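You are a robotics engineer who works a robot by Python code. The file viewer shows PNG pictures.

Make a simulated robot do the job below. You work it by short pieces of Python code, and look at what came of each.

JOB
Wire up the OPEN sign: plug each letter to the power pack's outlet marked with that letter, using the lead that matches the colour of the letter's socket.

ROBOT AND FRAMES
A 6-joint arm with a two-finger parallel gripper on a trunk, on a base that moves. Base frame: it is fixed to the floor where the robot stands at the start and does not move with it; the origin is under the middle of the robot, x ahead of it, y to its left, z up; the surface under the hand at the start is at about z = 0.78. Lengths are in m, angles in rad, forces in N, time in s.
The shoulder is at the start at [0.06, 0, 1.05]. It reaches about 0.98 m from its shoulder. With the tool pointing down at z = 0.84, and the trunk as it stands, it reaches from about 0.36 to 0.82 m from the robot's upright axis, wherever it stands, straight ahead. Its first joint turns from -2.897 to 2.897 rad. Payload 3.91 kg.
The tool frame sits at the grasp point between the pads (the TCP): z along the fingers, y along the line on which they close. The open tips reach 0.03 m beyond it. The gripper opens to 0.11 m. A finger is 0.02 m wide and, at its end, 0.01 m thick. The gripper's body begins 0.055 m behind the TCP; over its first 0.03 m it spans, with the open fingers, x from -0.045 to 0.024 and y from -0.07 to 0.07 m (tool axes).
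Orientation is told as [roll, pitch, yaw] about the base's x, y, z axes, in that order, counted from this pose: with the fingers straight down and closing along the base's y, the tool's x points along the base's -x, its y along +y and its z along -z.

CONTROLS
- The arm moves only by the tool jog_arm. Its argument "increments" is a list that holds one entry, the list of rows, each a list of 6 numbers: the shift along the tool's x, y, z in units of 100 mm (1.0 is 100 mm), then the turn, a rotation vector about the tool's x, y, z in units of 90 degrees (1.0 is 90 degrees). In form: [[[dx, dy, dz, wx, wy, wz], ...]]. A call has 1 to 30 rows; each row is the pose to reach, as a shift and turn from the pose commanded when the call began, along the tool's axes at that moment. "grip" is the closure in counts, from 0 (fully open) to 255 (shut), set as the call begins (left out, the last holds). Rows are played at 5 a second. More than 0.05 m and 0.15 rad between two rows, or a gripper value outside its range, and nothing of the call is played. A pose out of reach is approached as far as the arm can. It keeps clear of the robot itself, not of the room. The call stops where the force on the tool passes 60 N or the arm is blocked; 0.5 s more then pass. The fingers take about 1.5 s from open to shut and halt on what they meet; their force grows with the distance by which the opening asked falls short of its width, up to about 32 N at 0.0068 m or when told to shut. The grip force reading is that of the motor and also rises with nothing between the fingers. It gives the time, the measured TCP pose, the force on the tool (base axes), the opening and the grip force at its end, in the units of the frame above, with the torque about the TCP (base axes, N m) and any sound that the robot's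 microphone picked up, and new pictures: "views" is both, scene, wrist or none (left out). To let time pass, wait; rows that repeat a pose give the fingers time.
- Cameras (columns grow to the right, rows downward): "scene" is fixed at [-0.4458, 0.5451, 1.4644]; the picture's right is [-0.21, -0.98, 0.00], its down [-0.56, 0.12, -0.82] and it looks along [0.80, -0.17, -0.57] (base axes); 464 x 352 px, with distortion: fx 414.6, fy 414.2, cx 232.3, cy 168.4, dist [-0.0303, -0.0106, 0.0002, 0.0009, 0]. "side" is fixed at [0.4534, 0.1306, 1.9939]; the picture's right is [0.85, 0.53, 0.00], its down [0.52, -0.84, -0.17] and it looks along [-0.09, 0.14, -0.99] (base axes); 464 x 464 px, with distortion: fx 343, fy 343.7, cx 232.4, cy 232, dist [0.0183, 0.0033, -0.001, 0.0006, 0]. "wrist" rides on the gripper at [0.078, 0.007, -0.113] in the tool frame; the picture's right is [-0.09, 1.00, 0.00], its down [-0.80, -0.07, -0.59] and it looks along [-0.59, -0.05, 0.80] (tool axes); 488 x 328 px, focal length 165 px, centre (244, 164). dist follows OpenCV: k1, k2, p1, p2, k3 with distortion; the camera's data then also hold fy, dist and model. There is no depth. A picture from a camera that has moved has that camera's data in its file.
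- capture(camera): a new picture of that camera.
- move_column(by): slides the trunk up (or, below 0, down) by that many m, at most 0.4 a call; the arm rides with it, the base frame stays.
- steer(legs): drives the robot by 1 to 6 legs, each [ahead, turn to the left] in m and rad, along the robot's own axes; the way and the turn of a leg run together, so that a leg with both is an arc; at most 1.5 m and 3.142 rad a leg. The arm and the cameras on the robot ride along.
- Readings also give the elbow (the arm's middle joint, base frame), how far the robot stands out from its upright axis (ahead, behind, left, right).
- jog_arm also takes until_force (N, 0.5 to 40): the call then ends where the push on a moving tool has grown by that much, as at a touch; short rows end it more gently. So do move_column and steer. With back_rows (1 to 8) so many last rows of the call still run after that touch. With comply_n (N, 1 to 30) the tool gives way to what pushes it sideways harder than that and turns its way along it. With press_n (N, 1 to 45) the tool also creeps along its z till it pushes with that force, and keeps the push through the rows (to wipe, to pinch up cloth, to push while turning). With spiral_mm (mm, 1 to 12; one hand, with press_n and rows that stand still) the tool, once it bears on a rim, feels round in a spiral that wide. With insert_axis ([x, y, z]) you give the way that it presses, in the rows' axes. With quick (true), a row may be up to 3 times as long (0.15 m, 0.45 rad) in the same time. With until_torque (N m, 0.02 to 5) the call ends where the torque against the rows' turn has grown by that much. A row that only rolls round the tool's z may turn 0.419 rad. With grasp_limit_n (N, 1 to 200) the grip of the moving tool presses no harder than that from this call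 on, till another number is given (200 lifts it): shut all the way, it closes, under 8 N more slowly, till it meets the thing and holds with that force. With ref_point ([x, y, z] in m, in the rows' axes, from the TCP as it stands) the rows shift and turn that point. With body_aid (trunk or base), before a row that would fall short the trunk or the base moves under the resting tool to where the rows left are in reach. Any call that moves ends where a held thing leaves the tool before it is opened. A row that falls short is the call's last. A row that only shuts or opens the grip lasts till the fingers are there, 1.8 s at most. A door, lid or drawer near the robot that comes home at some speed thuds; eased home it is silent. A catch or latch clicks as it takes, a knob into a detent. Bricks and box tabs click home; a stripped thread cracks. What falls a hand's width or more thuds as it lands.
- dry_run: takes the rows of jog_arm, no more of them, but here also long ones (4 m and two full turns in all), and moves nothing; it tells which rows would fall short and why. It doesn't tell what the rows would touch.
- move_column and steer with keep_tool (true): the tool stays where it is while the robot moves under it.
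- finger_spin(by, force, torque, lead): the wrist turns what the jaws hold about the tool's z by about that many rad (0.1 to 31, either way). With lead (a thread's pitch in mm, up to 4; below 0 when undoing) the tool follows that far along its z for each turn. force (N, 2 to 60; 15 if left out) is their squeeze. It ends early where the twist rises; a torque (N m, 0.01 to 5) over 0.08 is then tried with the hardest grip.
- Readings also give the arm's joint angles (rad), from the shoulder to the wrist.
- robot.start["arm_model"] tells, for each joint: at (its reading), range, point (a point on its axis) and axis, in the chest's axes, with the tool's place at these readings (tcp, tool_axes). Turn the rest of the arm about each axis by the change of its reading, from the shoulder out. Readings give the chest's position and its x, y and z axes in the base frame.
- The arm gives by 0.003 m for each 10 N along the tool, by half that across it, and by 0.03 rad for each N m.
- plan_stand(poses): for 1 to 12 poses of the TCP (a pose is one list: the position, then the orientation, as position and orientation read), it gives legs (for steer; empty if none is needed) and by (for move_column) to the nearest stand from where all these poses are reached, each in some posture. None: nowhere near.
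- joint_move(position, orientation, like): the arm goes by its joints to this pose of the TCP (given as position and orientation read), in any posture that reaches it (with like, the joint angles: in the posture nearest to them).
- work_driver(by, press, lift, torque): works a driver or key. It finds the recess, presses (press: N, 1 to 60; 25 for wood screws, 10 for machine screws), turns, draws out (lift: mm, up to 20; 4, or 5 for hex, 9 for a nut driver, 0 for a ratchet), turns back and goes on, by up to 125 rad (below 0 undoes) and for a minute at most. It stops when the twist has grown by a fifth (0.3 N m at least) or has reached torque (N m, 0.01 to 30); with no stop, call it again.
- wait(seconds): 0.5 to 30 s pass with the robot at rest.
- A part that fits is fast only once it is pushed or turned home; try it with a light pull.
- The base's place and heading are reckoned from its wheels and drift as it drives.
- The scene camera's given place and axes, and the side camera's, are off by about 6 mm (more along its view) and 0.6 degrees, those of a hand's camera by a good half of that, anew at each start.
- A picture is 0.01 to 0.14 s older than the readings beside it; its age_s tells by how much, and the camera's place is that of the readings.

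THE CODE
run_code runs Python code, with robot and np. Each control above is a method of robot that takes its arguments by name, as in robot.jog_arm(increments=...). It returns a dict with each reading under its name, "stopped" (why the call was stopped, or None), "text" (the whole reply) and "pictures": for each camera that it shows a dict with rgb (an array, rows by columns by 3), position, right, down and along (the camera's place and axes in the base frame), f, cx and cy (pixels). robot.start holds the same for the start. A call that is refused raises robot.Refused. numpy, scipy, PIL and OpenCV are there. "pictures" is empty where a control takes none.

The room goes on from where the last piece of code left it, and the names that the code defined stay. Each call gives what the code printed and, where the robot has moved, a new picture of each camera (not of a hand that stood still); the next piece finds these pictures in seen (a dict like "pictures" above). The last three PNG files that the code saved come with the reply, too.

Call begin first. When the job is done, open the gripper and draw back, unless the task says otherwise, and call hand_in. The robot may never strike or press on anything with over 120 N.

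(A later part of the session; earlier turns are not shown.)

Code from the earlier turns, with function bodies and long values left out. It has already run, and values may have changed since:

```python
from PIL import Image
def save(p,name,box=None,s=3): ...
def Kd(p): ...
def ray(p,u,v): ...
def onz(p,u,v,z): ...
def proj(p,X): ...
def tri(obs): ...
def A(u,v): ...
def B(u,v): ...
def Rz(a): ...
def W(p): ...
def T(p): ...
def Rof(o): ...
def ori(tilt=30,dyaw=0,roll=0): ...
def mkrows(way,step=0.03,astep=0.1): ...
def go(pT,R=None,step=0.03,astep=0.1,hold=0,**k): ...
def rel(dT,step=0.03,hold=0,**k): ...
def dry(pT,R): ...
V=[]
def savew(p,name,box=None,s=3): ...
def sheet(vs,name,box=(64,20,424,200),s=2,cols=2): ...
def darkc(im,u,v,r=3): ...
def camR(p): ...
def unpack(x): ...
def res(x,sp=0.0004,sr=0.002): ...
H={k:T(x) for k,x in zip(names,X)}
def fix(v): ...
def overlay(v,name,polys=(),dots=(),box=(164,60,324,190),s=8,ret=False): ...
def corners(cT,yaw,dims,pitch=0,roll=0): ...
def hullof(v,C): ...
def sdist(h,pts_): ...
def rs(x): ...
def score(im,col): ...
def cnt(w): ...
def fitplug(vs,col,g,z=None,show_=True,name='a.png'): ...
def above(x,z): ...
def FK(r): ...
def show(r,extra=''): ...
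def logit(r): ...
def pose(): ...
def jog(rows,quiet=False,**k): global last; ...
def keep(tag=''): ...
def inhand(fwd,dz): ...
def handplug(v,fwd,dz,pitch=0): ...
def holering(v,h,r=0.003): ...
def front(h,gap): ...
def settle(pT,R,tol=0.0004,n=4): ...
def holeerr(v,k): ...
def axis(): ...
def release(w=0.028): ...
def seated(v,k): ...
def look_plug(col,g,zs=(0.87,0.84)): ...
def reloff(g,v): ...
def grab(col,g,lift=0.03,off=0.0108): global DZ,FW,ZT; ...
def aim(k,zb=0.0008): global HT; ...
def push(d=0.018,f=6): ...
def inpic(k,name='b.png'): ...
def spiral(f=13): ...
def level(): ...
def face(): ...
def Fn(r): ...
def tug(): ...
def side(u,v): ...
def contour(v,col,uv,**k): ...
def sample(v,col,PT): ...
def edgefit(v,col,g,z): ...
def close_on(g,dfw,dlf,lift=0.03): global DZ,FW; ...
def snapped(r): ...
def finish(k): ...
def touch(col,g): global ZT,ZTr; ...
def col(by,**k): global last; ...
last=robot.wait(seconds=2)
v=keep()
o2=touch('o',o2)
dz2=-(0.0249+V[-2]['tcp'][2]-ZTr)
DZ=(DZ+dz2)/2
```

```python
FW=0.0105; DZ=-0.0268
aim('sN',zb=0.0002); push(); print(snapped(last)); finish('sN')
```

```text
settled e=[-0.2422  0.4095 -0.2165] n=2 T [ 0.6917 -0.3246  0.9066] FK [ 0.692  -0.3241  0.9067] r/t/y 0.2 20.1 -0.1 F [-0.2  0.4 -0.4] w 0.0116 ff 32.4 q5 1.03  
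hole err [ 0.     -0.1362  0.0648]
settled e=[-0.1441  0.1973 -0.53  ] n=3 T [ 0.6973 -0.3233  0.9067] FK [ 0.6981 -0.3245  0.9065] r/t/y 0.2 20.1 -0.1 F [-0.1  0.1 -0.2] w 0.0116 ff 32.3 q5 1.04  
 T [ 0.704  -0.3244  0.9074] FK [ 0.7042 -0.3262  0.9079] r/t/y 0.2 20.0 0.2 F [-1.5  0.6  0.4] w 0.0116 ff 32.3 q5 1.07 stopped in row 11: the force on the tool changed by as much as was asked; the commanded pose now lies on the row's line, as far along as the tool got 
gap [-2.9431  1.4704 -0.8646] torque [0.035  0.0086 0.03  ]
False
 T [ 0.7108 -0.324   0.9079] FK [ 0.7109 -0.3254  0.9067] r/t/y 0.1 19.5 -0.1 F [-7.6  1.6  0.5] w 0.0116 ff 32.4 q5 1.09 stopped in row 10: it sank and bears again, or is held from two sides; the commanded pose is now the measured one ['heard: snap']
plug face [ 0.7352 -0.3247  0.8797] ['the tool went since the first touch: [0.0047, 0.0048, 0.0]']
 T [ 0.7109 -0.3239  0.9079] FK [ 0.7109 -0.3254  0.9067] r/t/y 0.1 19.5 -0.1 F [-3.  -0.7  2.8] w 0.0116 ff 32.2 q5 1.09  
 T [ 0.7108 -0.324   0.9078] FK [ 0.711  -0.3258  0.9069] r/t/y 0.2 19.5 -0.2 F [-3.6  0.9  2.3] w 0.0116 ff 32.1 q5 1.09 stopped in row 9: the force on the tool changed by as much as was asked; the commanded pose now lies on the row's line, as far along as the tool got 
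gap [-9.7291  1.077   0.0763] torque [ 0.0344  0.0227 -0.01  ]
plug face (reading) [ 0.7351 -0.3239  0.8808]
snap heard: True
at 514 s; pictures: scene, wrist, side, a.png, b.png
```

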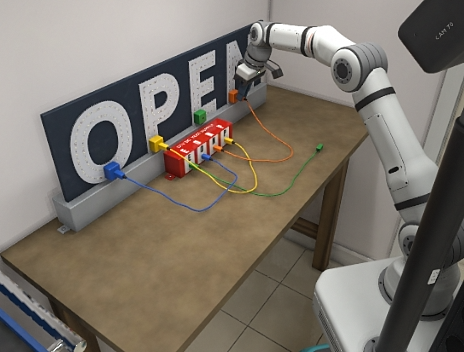

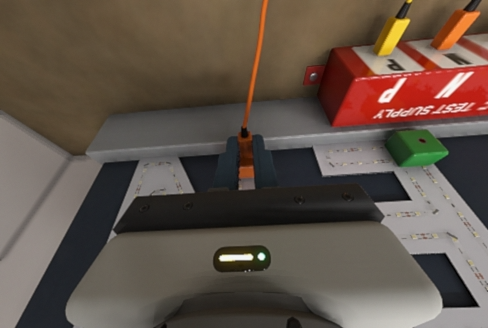

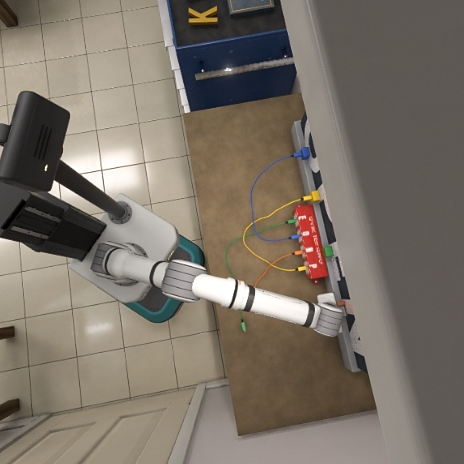

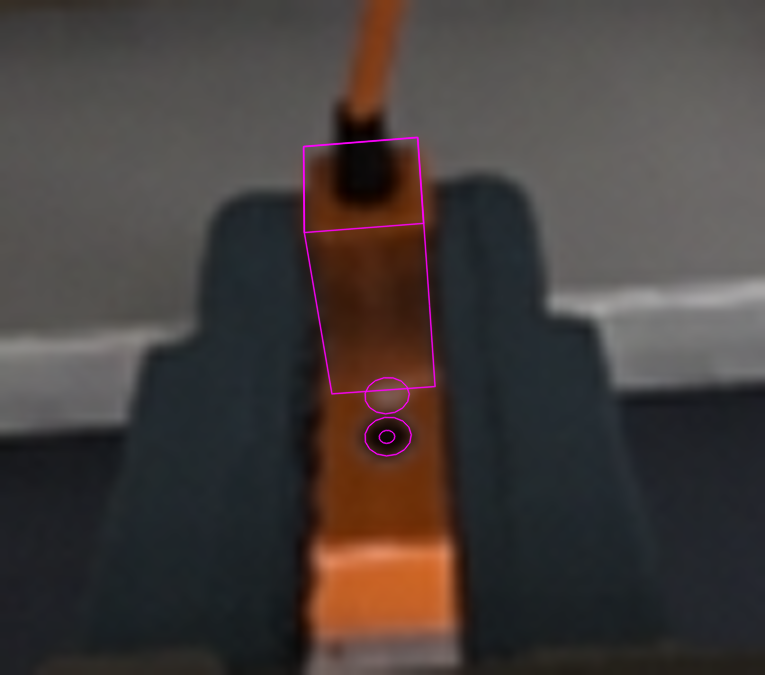

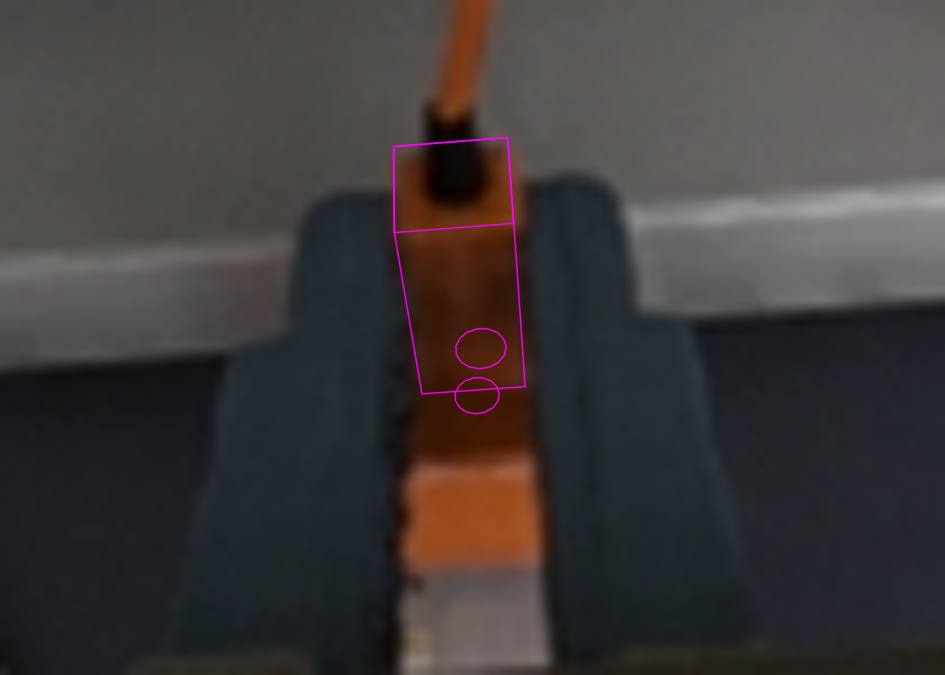

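```python
tug(); release()
go([0.52,-0.32,0.99],ori(20,-50),grip=cnt(0.034))
go([0.435,-0.32,0.92],ori(20,-84),hold=1)
g2=look_plug('g',[0.434,-0.337,np.radians(-84)])
g2=touch('g',g2)
```

```text
tug T [ 0.7105 -0.3239  0.9076] FK [ 0.7107 -0.3253  0.9071] r/t/y 0.1 20.1 -0.1 F [ 3.8 -1.2  2.3] w 0.0116 ff 31.7 q5 1.07  
moved 0.3 mm, pull 3.8 N
eased T [ 0.7106 -0.3239  0.9077] FK [ 0.7111 -0.3253  0.9072] r/t/y 0.2 19.8 0.0 F [ 0.1 -0.5  2.6] w 0.0116 ff 31.9 q5 1.08  
 T [ 0.7111 -0.3241  0.9062] FK [ 0.7109 -0.3254  0.9061] r/t/y 0.2 19.8 0.0 F [ 0.  -0.2  0.7] w 0.0277 ff 0.0 q5 1.08  
 T [ 0.6977 -0.3234  0.9414] FK [ 0.6977 -0.3255  0.9413] r/t/y 0.3 19.8 -0.1 F [-0.5  0.7 -0.1] w 0.0277 ff 0.0 q5 1.14  
 T [ 0.679  -0.3243  0.9833] FK [ 0.6795 -0.325   0.9822] r/t/y 0.2 19.9 -0.1 F [-0.7 -0.5  0.3] w 0.0277 ff 0.1 q5 1.21  
 T [ 0.5173 -0.3213  0.9878] FK [ 0.5162 -0.3225  0.9882] r/t/y 0.1 20.0 -50.0 F [0.7 0.2 0.3] w 0.0337 ff 0.1 q5 1.00  
 T [ 0.4379 -0.3203  0.9226] FK [ 0.4379 -0.3209  0.9218] r/t/y 0.3 19.9 -83.9 F [ 0.1 -0.2  0.1] w 0.0337 ff 0.0 q5 0.94  
 T [ 0.4296 -0.3263  0.8689] FK [ 0.4306 -0.3276  0.8691] r/t/y -0.5 20.2 -84.2 F [ 0.2  0.2 -0.2] w 0.0337 ff 0.1 q5 0.81  
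plug [ 0.4352 -0.3374] yaw -86.7 res 0.87 grow 0.34
 T [ 0.4358 -0.3268  0.8394] FK [ 0.4348 -0.3263  0.8391] r/t/y 0.0 19.9 -86.3 F [ 0.3 -0.2 -0.3] w 0.0337 ff 0.0 q5 0.76  
plug [ 0.4348 -0.3355] yaw -85.0 res 0.67 grow 0.13
settled e=[-0.1844 -0.4468 -0.1339] n=1 T [ 0.433  -0.326   0.8199] FK [ 0.4337 -0.3267  0.8198] r/t/y -0.1 19.9 -85.0 F [-0.  -0.1  0.2] w 0.0337 ff 0.1 q5 0.70  
 T [ 0.4358 -0.3257  0.8107] FK [ 0.4352 -0.3264  0.811 ] r/t/y 0.0 19.8 -85.1 F [-1.1 -1.3  1.4] w 0.0337 ff 0.1 q5 0.68 stopped in row 14: the force on the tool changed by as much as was asked; the commanded pose now lies on the row's line, as far along as the tool got 
plug [ 0.4345 -0.3354] yaw -83.6 res 0.76 grow 0.04
off 0.009550381255130625 -0.00178954716376731
at 535 s; pictures: scene, wrist, side, a.png
```

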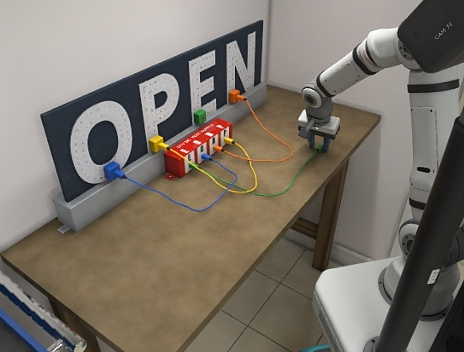

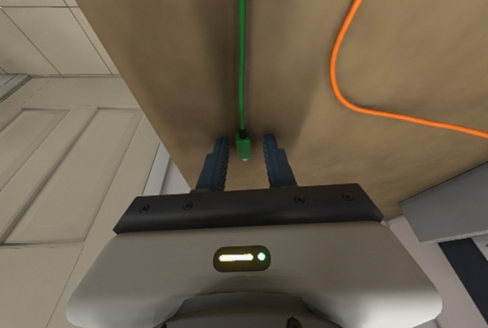

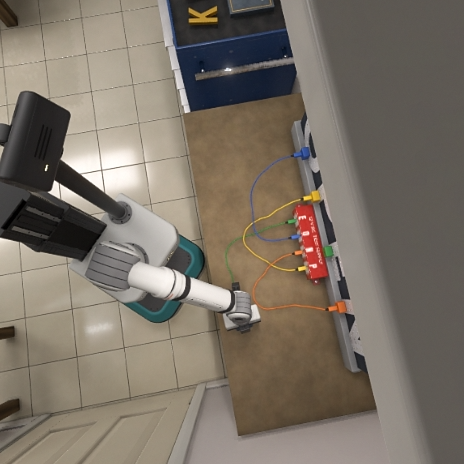

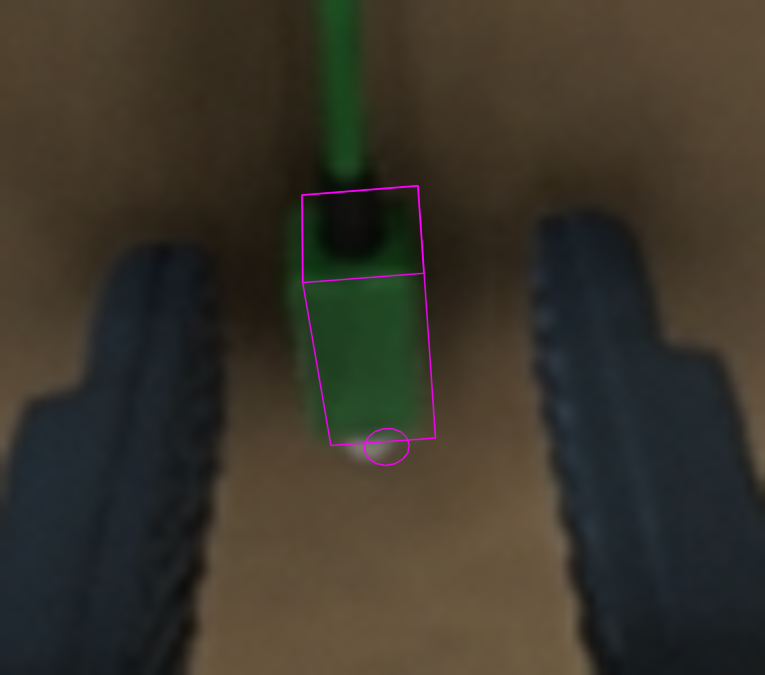

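```python
close_on(g2,0.0,-0.0017)
dz2=-(0.0249+V[-2]['tcp'][2]-ZTr); print('DZ by readings',dz2); DZ=(DZ+dz2)/2
go([0.47,-0.29,0.91],ori(20,-70),step=0.01,astep=0.06)
go([0.58,-0.21,0.925],ori(20,-35),step=0.01,astep=0.06)
go([0.668,-0.146,0.912],ori(20,0),step=0.008,astep=0.06,hold=2)
save(robot.capture(camera='scene')['pictures']['scene'],'b.png',(140,80,340,220),5)
```

```text
T [ 0.4337 -0.3281  0.8145] FK [ 0.4334 -0.328   0.8138] r/t/y 0.0 19.8 -85.1 F [ 0.2 -0.2 -0.1] w 0.0337 ff 0.1 q5 0.68  
 T [ 0.4337 -0.3281  0.8143] FK [ 0.4334 -0.328   0.8138] r/t/y 0.0 19.8 -85.1 F [ 0.3 -0.1 -0.3] w 0.0119 ff 32.3 q5 0.68  
FW,DZ 0.009 -0.027698583061129156
 T [ 0.4341 -0.3281  0.8422] FK [ 0.4341 -0.3292  0.8427] r/t/y 0.0 19.8 -85.1 F [0.1 0.  0.1] w 0.0119 ff 32.4 q5 0.75  
DZ by readings -0.028156475278227955
 T [ 0.4723 -0.2882  0.9112] FK [ 0.4709 -0.2888  0.9112] r/t/y -0.2 20.1 -70.2 F [ 0.   0.  -0.4] w 0.0119 ff 31.7 q5 0.87  
 T [ 0.5797 -0.2089  0.9245] FK [ 0.579  -0.21    0.9247] r/t/y -0.1 20.2 -34.8 F [ 0.1  0.7 -0.2] w 0.012 ff 32.1 q5 0.84  
 T [ 0.6682 -0.1457  0.9104] FK [ 0.6677 -0.1469  0.9099] r/t/y 0.1 20.2 0.1 F [-0.2  0.5  0.1] w 0.012 ff 32.2 q5 0.86
at 548 s; pictures: scene, wrist, side, a.png, b.png
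```

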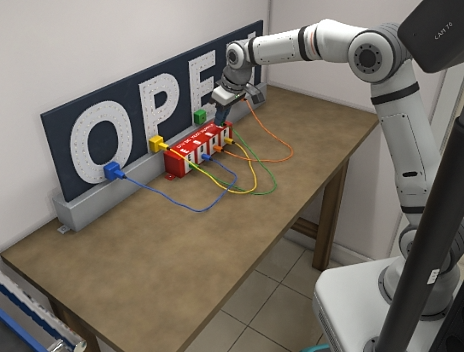

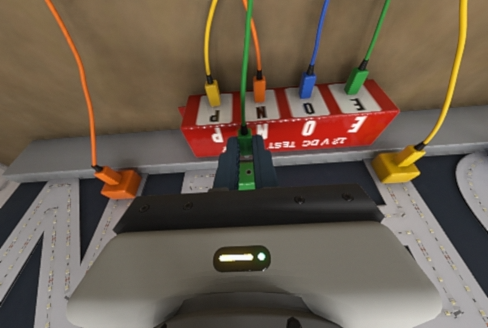

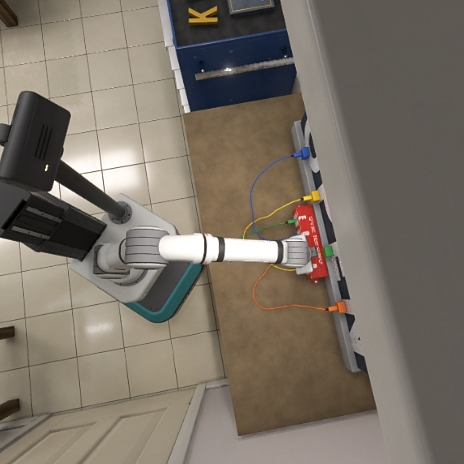

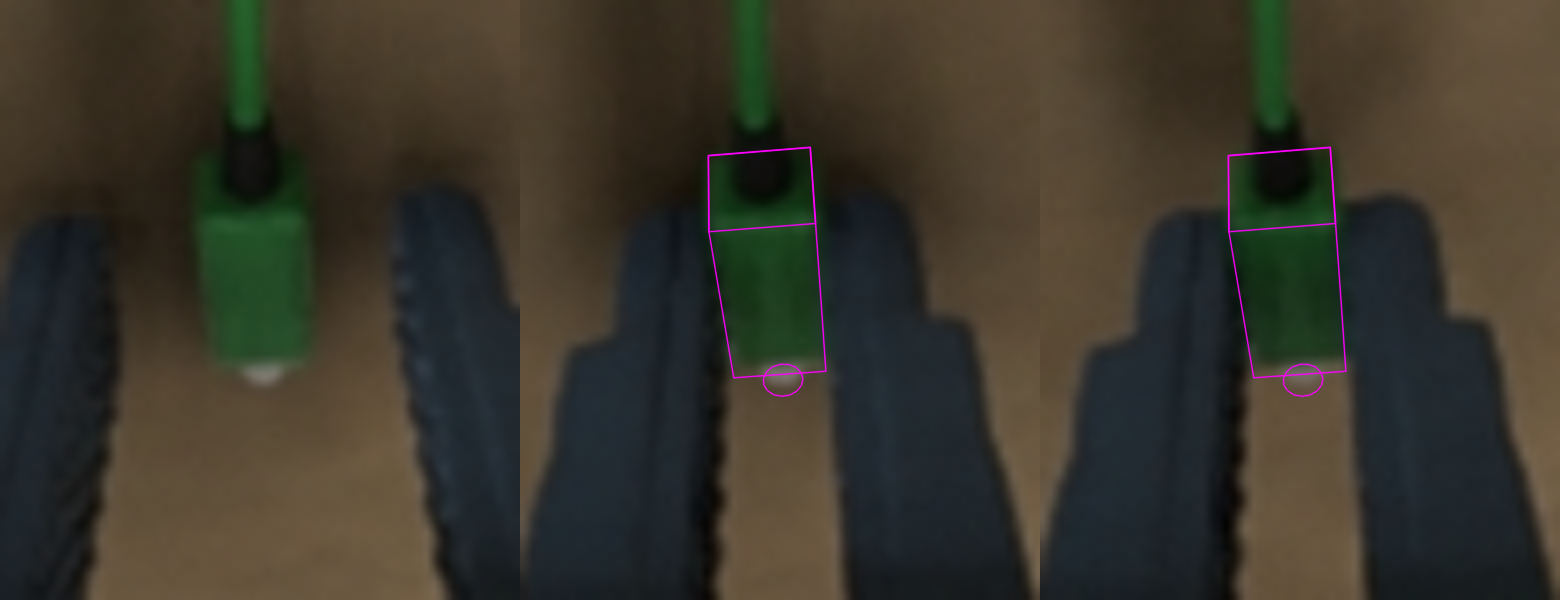

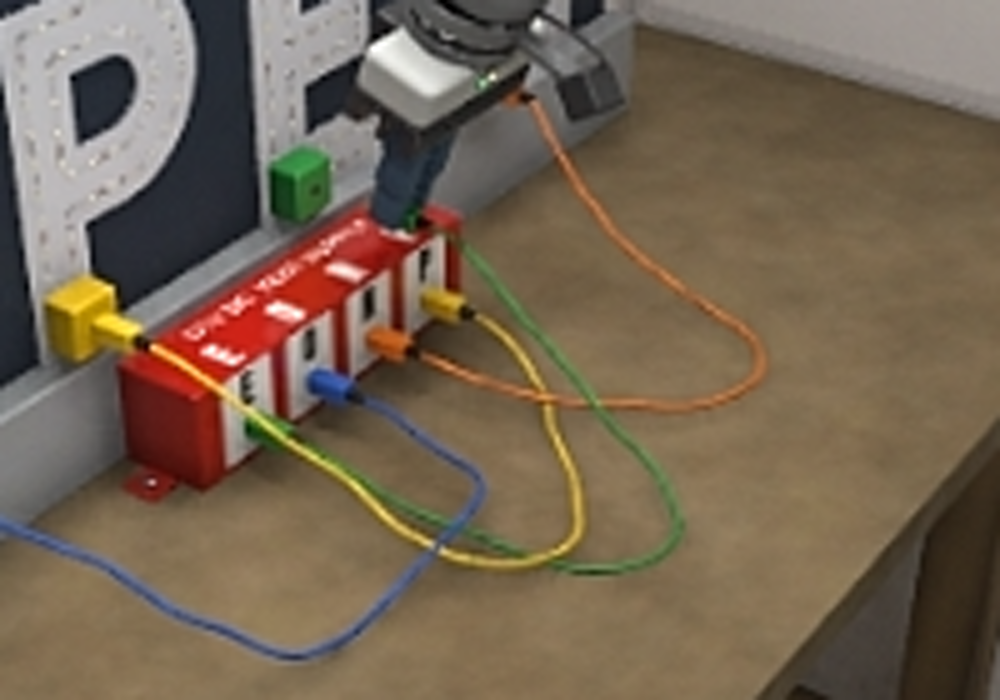

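```python
FW=0.0083; DZ=-0.0278
aim('sE',zb=0.0002); push(); print(snapped(last)); finish('sE')
```

```text
settled e=[-0.9342  0.3952 -1.455 ] n=2 T [ 0.6944 -0.143   0.9056] FK [ 0.6942 -0.1454  0.9065] r/t/y 0.1 20.2 0.1 F [-0.1  0.  -0.4] w 0.0119 ff 31.9 q5 0.90  
hole err [ 0.     -1.0946 -0.0393]
settled e=[-0.1385  0.3901  0.4955] n=2 T [ 0.6999 -0.1466  0.9082] FK [ 0.701  -0.1465  0.9084] r/t/y 0.1 20.2 0.1 F [-0.2 -0.2 -0.1] w 0.0119 ff 32.1 q5 0.91  
 T [ 0.7095 -0.1464  0.9069] FK [ 0.7089 -0.1476  0.9065] r/t/y -0.1 20.1 0.1 F [0.6 0.2 0. ] w 0.0119 ff 31.9 q5 0.93 stopped in row 17: the force on the tool changed by as much as was asked; the commanded pose now lies on the row's line, as far along as the tool got 
gap [-4.8018  0.7555  1.3957] torque [-0.0055 -0.0356 -0.05  ]
False
 T [ 0.716  -0.1454  0.9073] FK [ 0.7149 -0.1466  0.9082] r/t/y -0.5 19.3 0.2 F [-7.9 -0.1  1.5] w 0.0119 ff 32.1 q5 0.95 stopped in row 10: it sank and bears again, or is held from two sides; the commanded pose is now the measured one ['heard: snap']
plug face [ 0.7369 -0.1464  0.8802] ['the tool went since the first touch: [0.0038, 0.004, 0.0002]']
 T [ 0.7158 -0.1456  0.9071] FK [ 0.7147 -0.1469  0.9073] r/t/y -0.1 19.8 0.1 F [-4.2  0.4  2.6] w 0.0119 ff 32.0 q5 0.94  
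 T [ 0.7159 -0.1455  0.9072] FK [ 0.7146 -0.1462  0.9071] r/t/y -0.3 19.6 0.1 F [-3.5  1.6  1.5] w 0.0119 ff 32.0 q5 0.95 stopped in row 10: the force on the tool changed by as much as was asked; the commanded pose now lies on the row's line, as far along as the tool got 
gap [-10.5892  -0.726    0.7717] torque [0.0178 0.0786 0.01  ]
plug face (reading) [ 0.738  -0.1456  0.8792]
snap heard: True
at 570 s; pictures: scene, wrist, side, a.png, b.png
```

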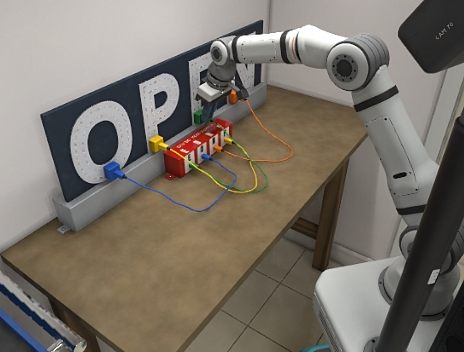

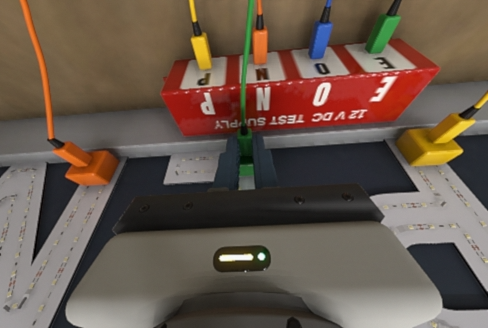

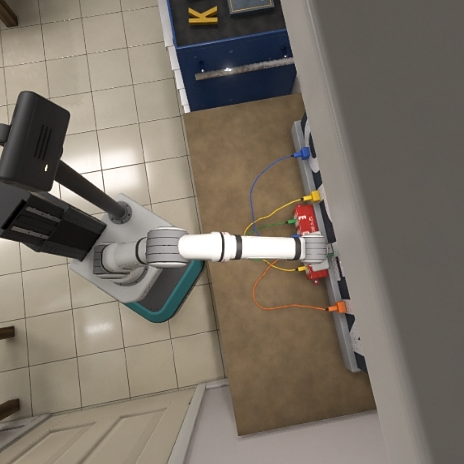

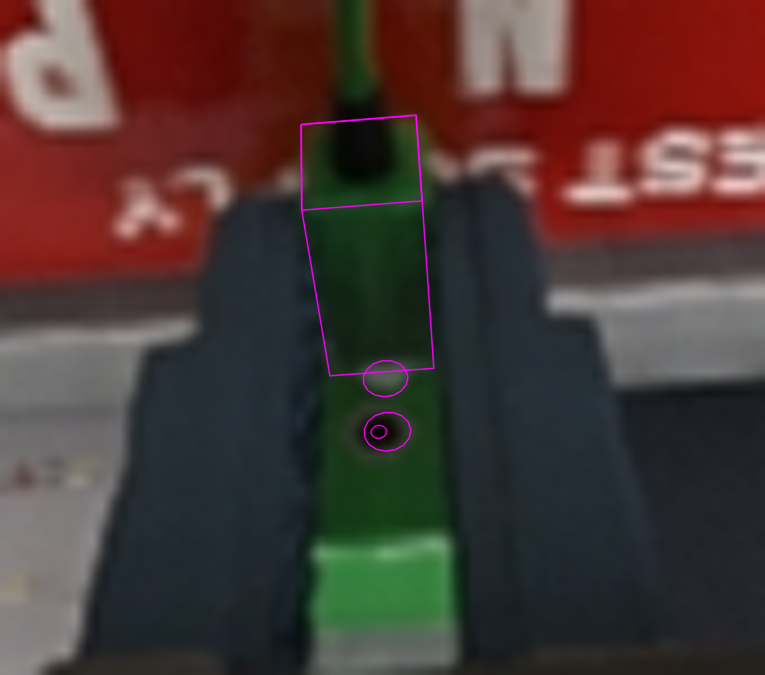

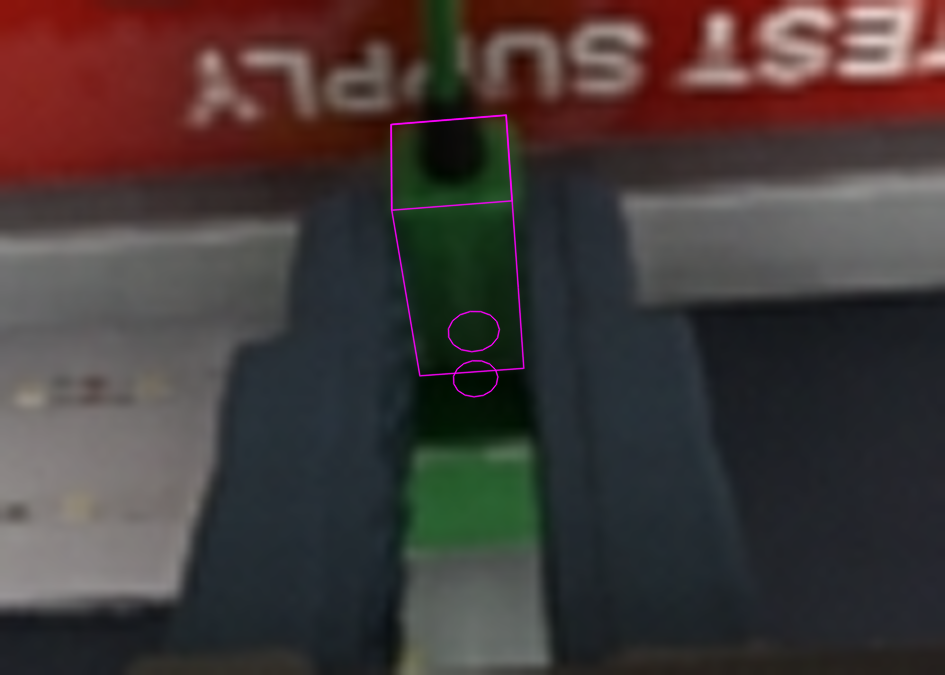

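```python
tug(); release()
ins=[]
for p,R in [([0.68,-0.25,0.99],ori(10,20)),([0.69,-0.09,0.98],ori(5,0)),([0.68,0.11,0.99],ori(10,-10))]:
    r=go(p,R,step=0.02,hold=3,grip=0)
    if r['stopped']: break
    ins.append(keep())
def crop(v,k,s=9):
    u,w=proj(v,W(H[k]-[0.012,0,0]))[0].astype(int)
    return overlay(v,'',polys=seated(v,k),box=(u-22,max(0,w-24),u+22,max(0,w-24)+48),s=s,ret=True)
Image.fromarray(np.vstack([np.hstack([crop(ins[1],k) for k in 'PNOE']),np.hstack([crop(ins[0],'sN'),crop(ins[1],'sE'),crop(ins[2],'sP'),crop(ins[2],'sO')])])).save('a.png')
savew(ins[1],'b.png',(20,0,468,200),3.5)
```

```text
tug T [ 0.7154 -0.1455  0.9064] FK [ 0.7145 -0.1472  0.9076] r/t/y 0.0 20.4 0.0 F [ 3.7 -0.5  2.7] w 0.0119 ff 31.8 q5 0.93  
moved 0.4 mm, pull 3.7 N
eased T [ 0.7157 -0.1457  0.9066] FK [ 0.7147 -0.147   0.9068] r/t/y 0.1 19.9 0.1 F [-1.2  1.2  1. ] w 0.0119 ff 32.3 q5 0.94  
 T [ 0.7159 -0.1456  0.9064] FK [ 0.7145 -0.1477  0.9075] r/t/y 0.1 19.9 -0.5 F [-0.3  0.3  0.3] w 0.0279 ff 0.1 q5 0.94  
 T [ 0.7028 -0.1455  0.9419] FK [ 0.7031 -0.1468  0.9421] r/t/y 0.0 19.9 -0.5 F [ 0.4 -0.9 -0.7] w 0.0279 ff 0.0 q5 1.00  
 T [ 0.683  -0.1466  0.9814] FK [ 0.6827 -0.1465  0.9808] r/t/y 0.1 19.9 -0.5 F [-0.1  0.1  0.3] w 0.0279 ff 0.0 q5 1.07  
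 T [ 0.6816 -0.2507  0.9898] FK [ 0.6811 -0.2508  0.99  ] r/t/y 0.1 10.2 20.3 F [-0.3  0.   0.5] w 0.1101 ff 0.0 q5 1.46  
 T [ 0.6902 -0.0899  0.9797] FK [ 0.6905 -0.0922  0.9801] r/t/y -0.4 5.1 0.0 F [ 0.2  0.3 -0.1] w 0.1101 ff 0.0 q5 1.45  
 T [0.6795 0.1113 0.9912] FK [0.6792 0.1098 0.9906] r/t/y 0.1 9.7 -9.9 F [-0.1  0.1 -0.1] w 0.1101 ff 0.1 q5 1.38
at 586 s; pictures: scene, wrist, side, a.png, b.png
```

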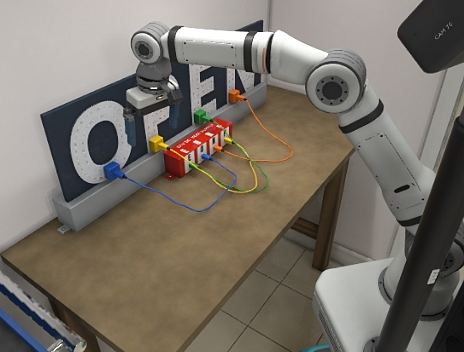

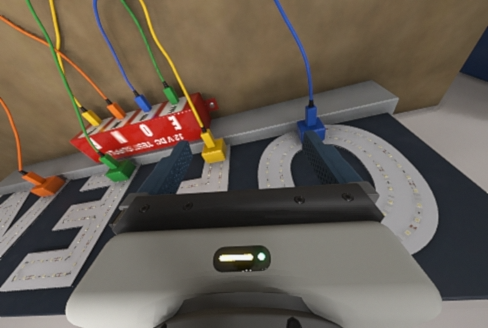

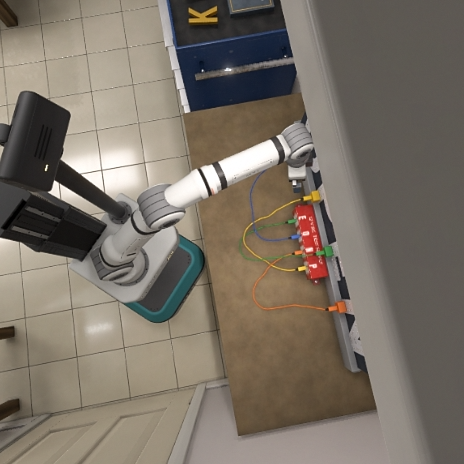

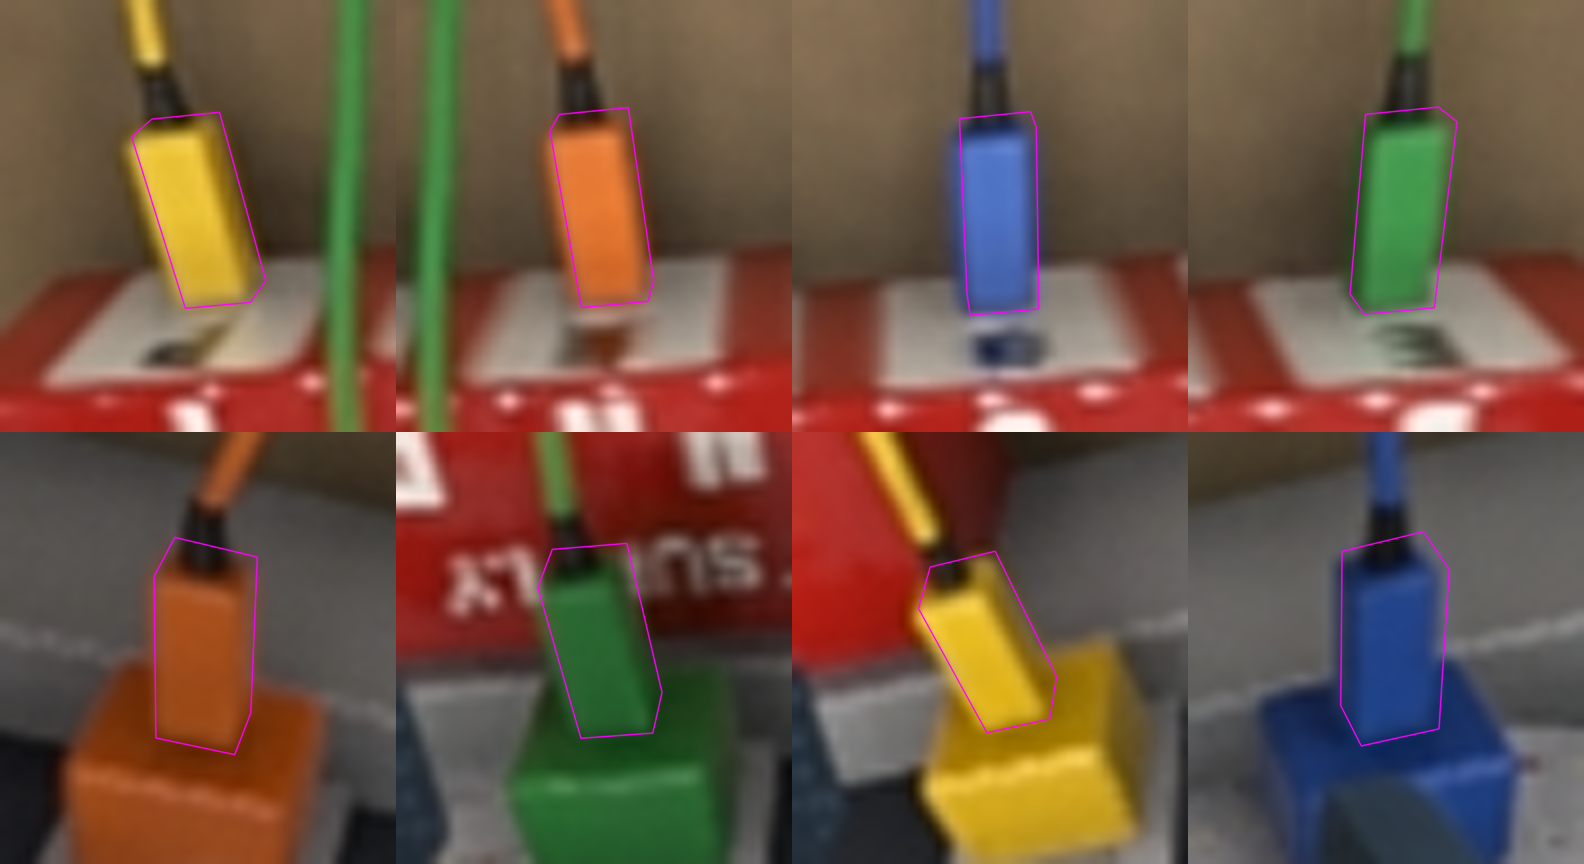

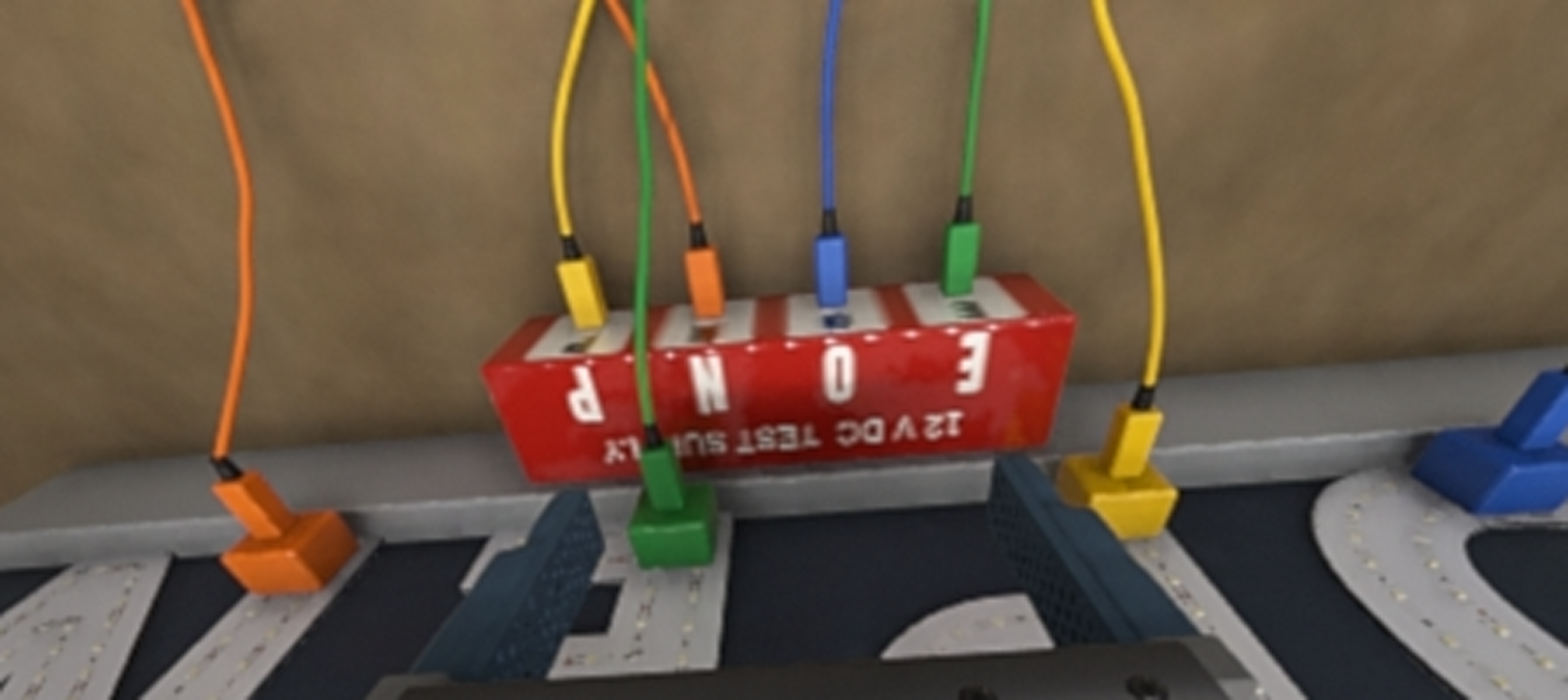

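```python
go([0.50,0.12,1.10],ori(10,0),step=0.02)
go([0.42,0.22,1.13],ori(0,0),step=0.02,hold=1)
last=robot.wait(seconds=3); show(last)
save(robot.capture(camera='scene')['pictures']['scene'],'a.png',(30,20,350,260),4.5)
save(robot.capture(camera='side')['pictures']['side'],'b.png',(200,130,370,340),5)
```

```text
T [0.4993 0.1217 1.0994] FK [0.4996 0.1206 1.0987] r/t/y 0.0 10.4 -0.5 F [-0.3 -0.2 -0.2] w 0.1101 ff 0.0 q5 1.45  
 T [0.4203 0.2208 1.1279] FK [0.4198 0.2203 1.1294] r/t/y -0.1 -0.1 0.1 F [ 0.9  0.1 -0.1] w 0.1101 ff 0.1 q5 1.72  
 T [0.4203 0.2205 1.1279] FK [0.4196 0.2207 1.1294] r/t/y 0.0 -0.3 0.2 F [ 0.2  0.1 -0. ] w 0.1101 ff 0.0 q5 1.72
at 594 s; pictures: scene, wrist, side, a.png, b.png
```

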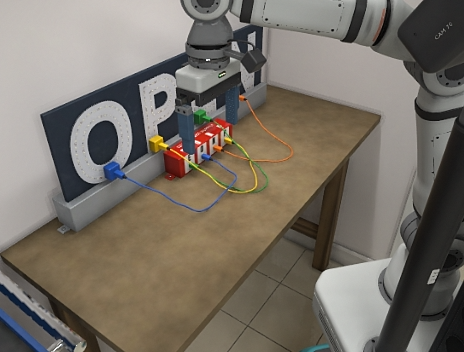

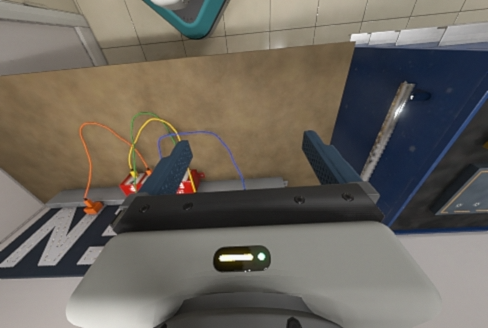

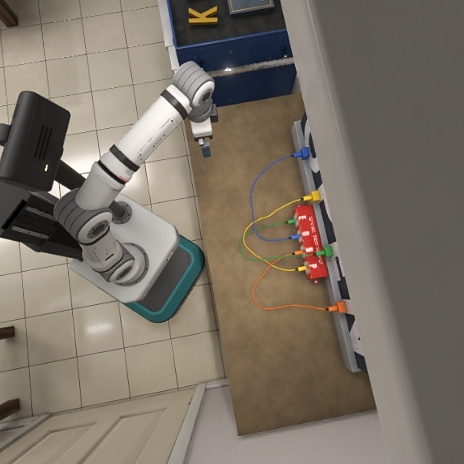

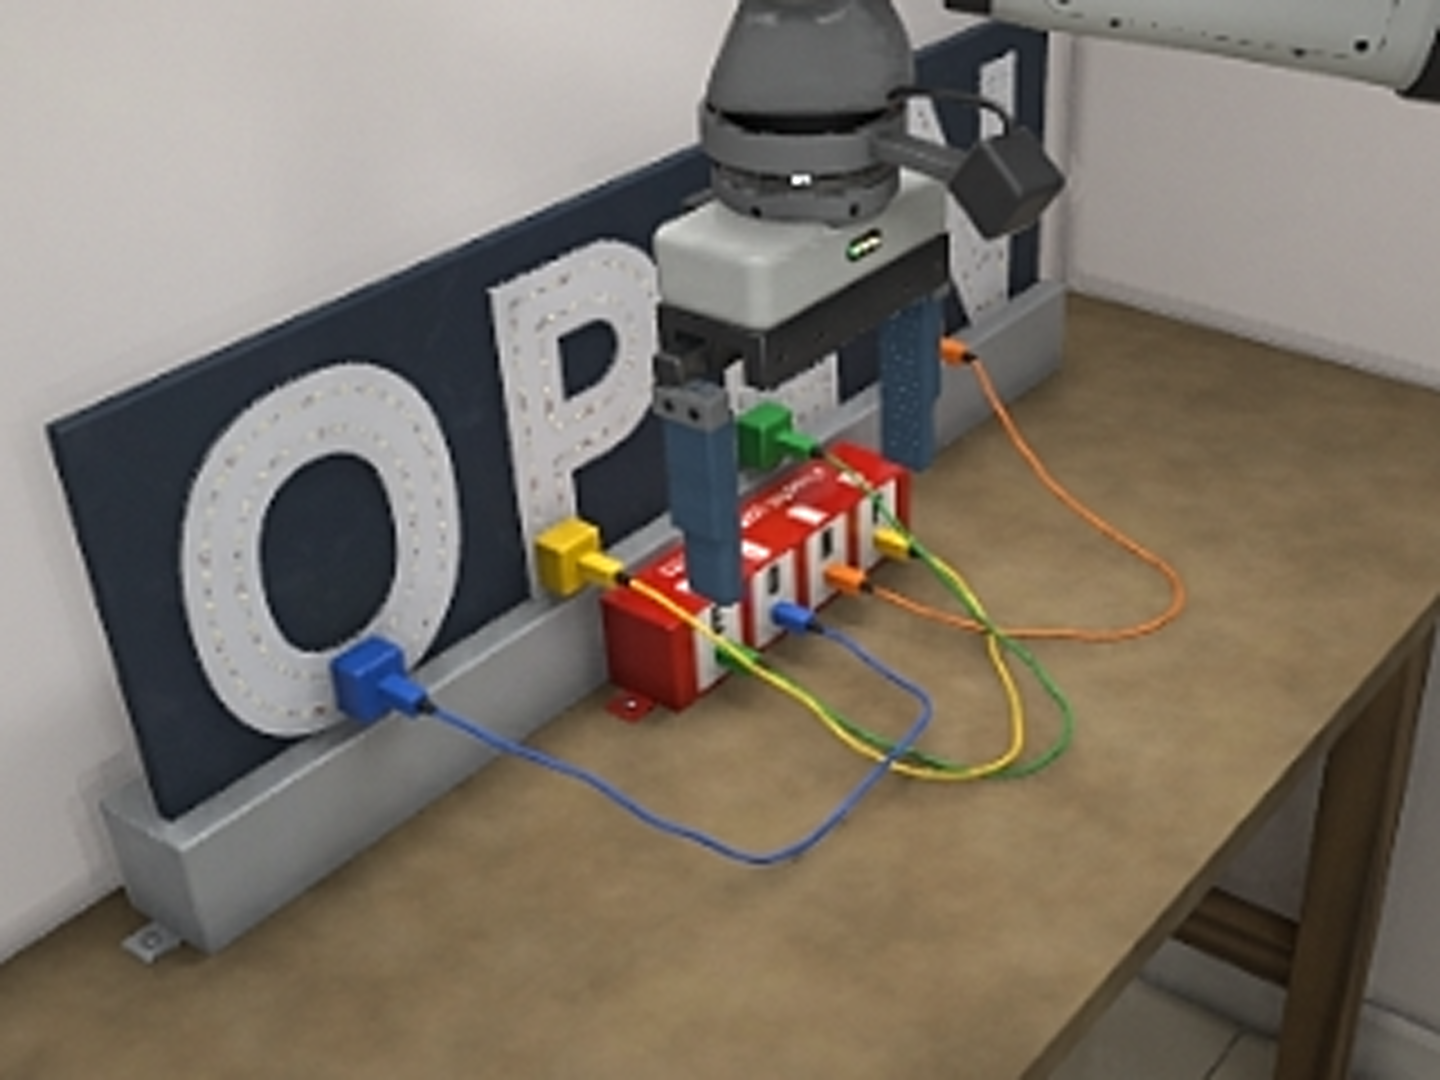

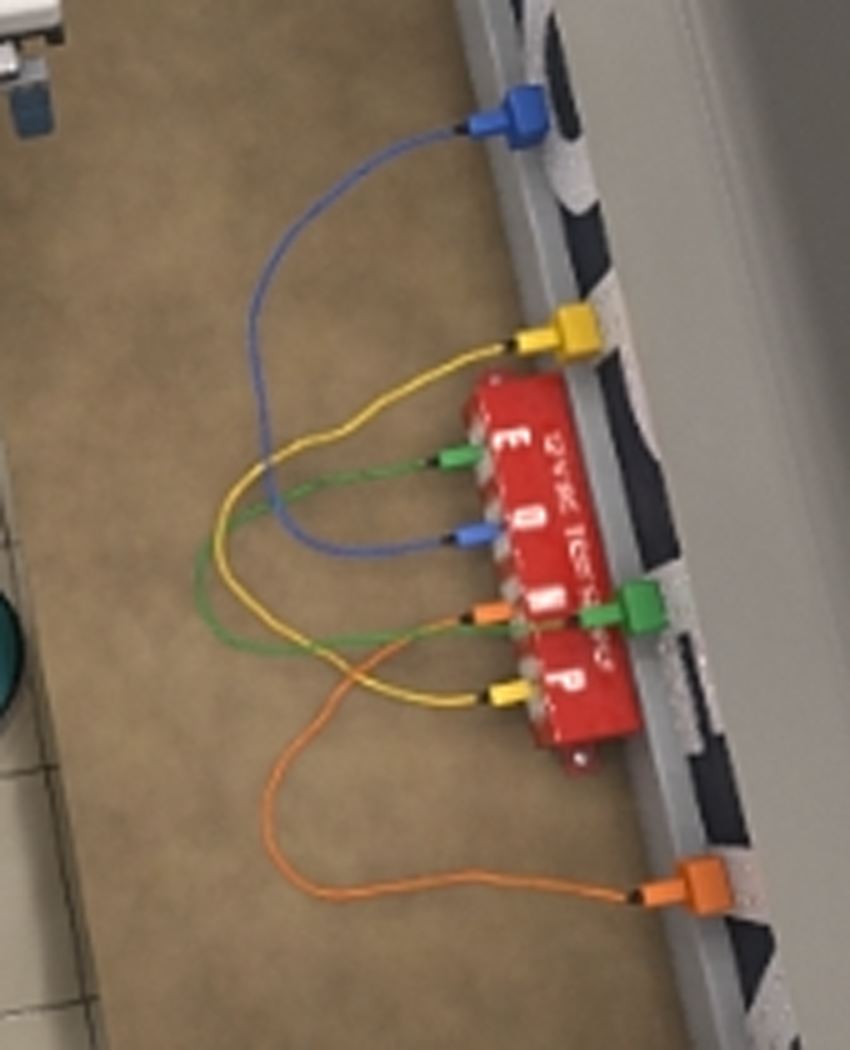

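Request:
hand_in()

```text
Handed in.
```

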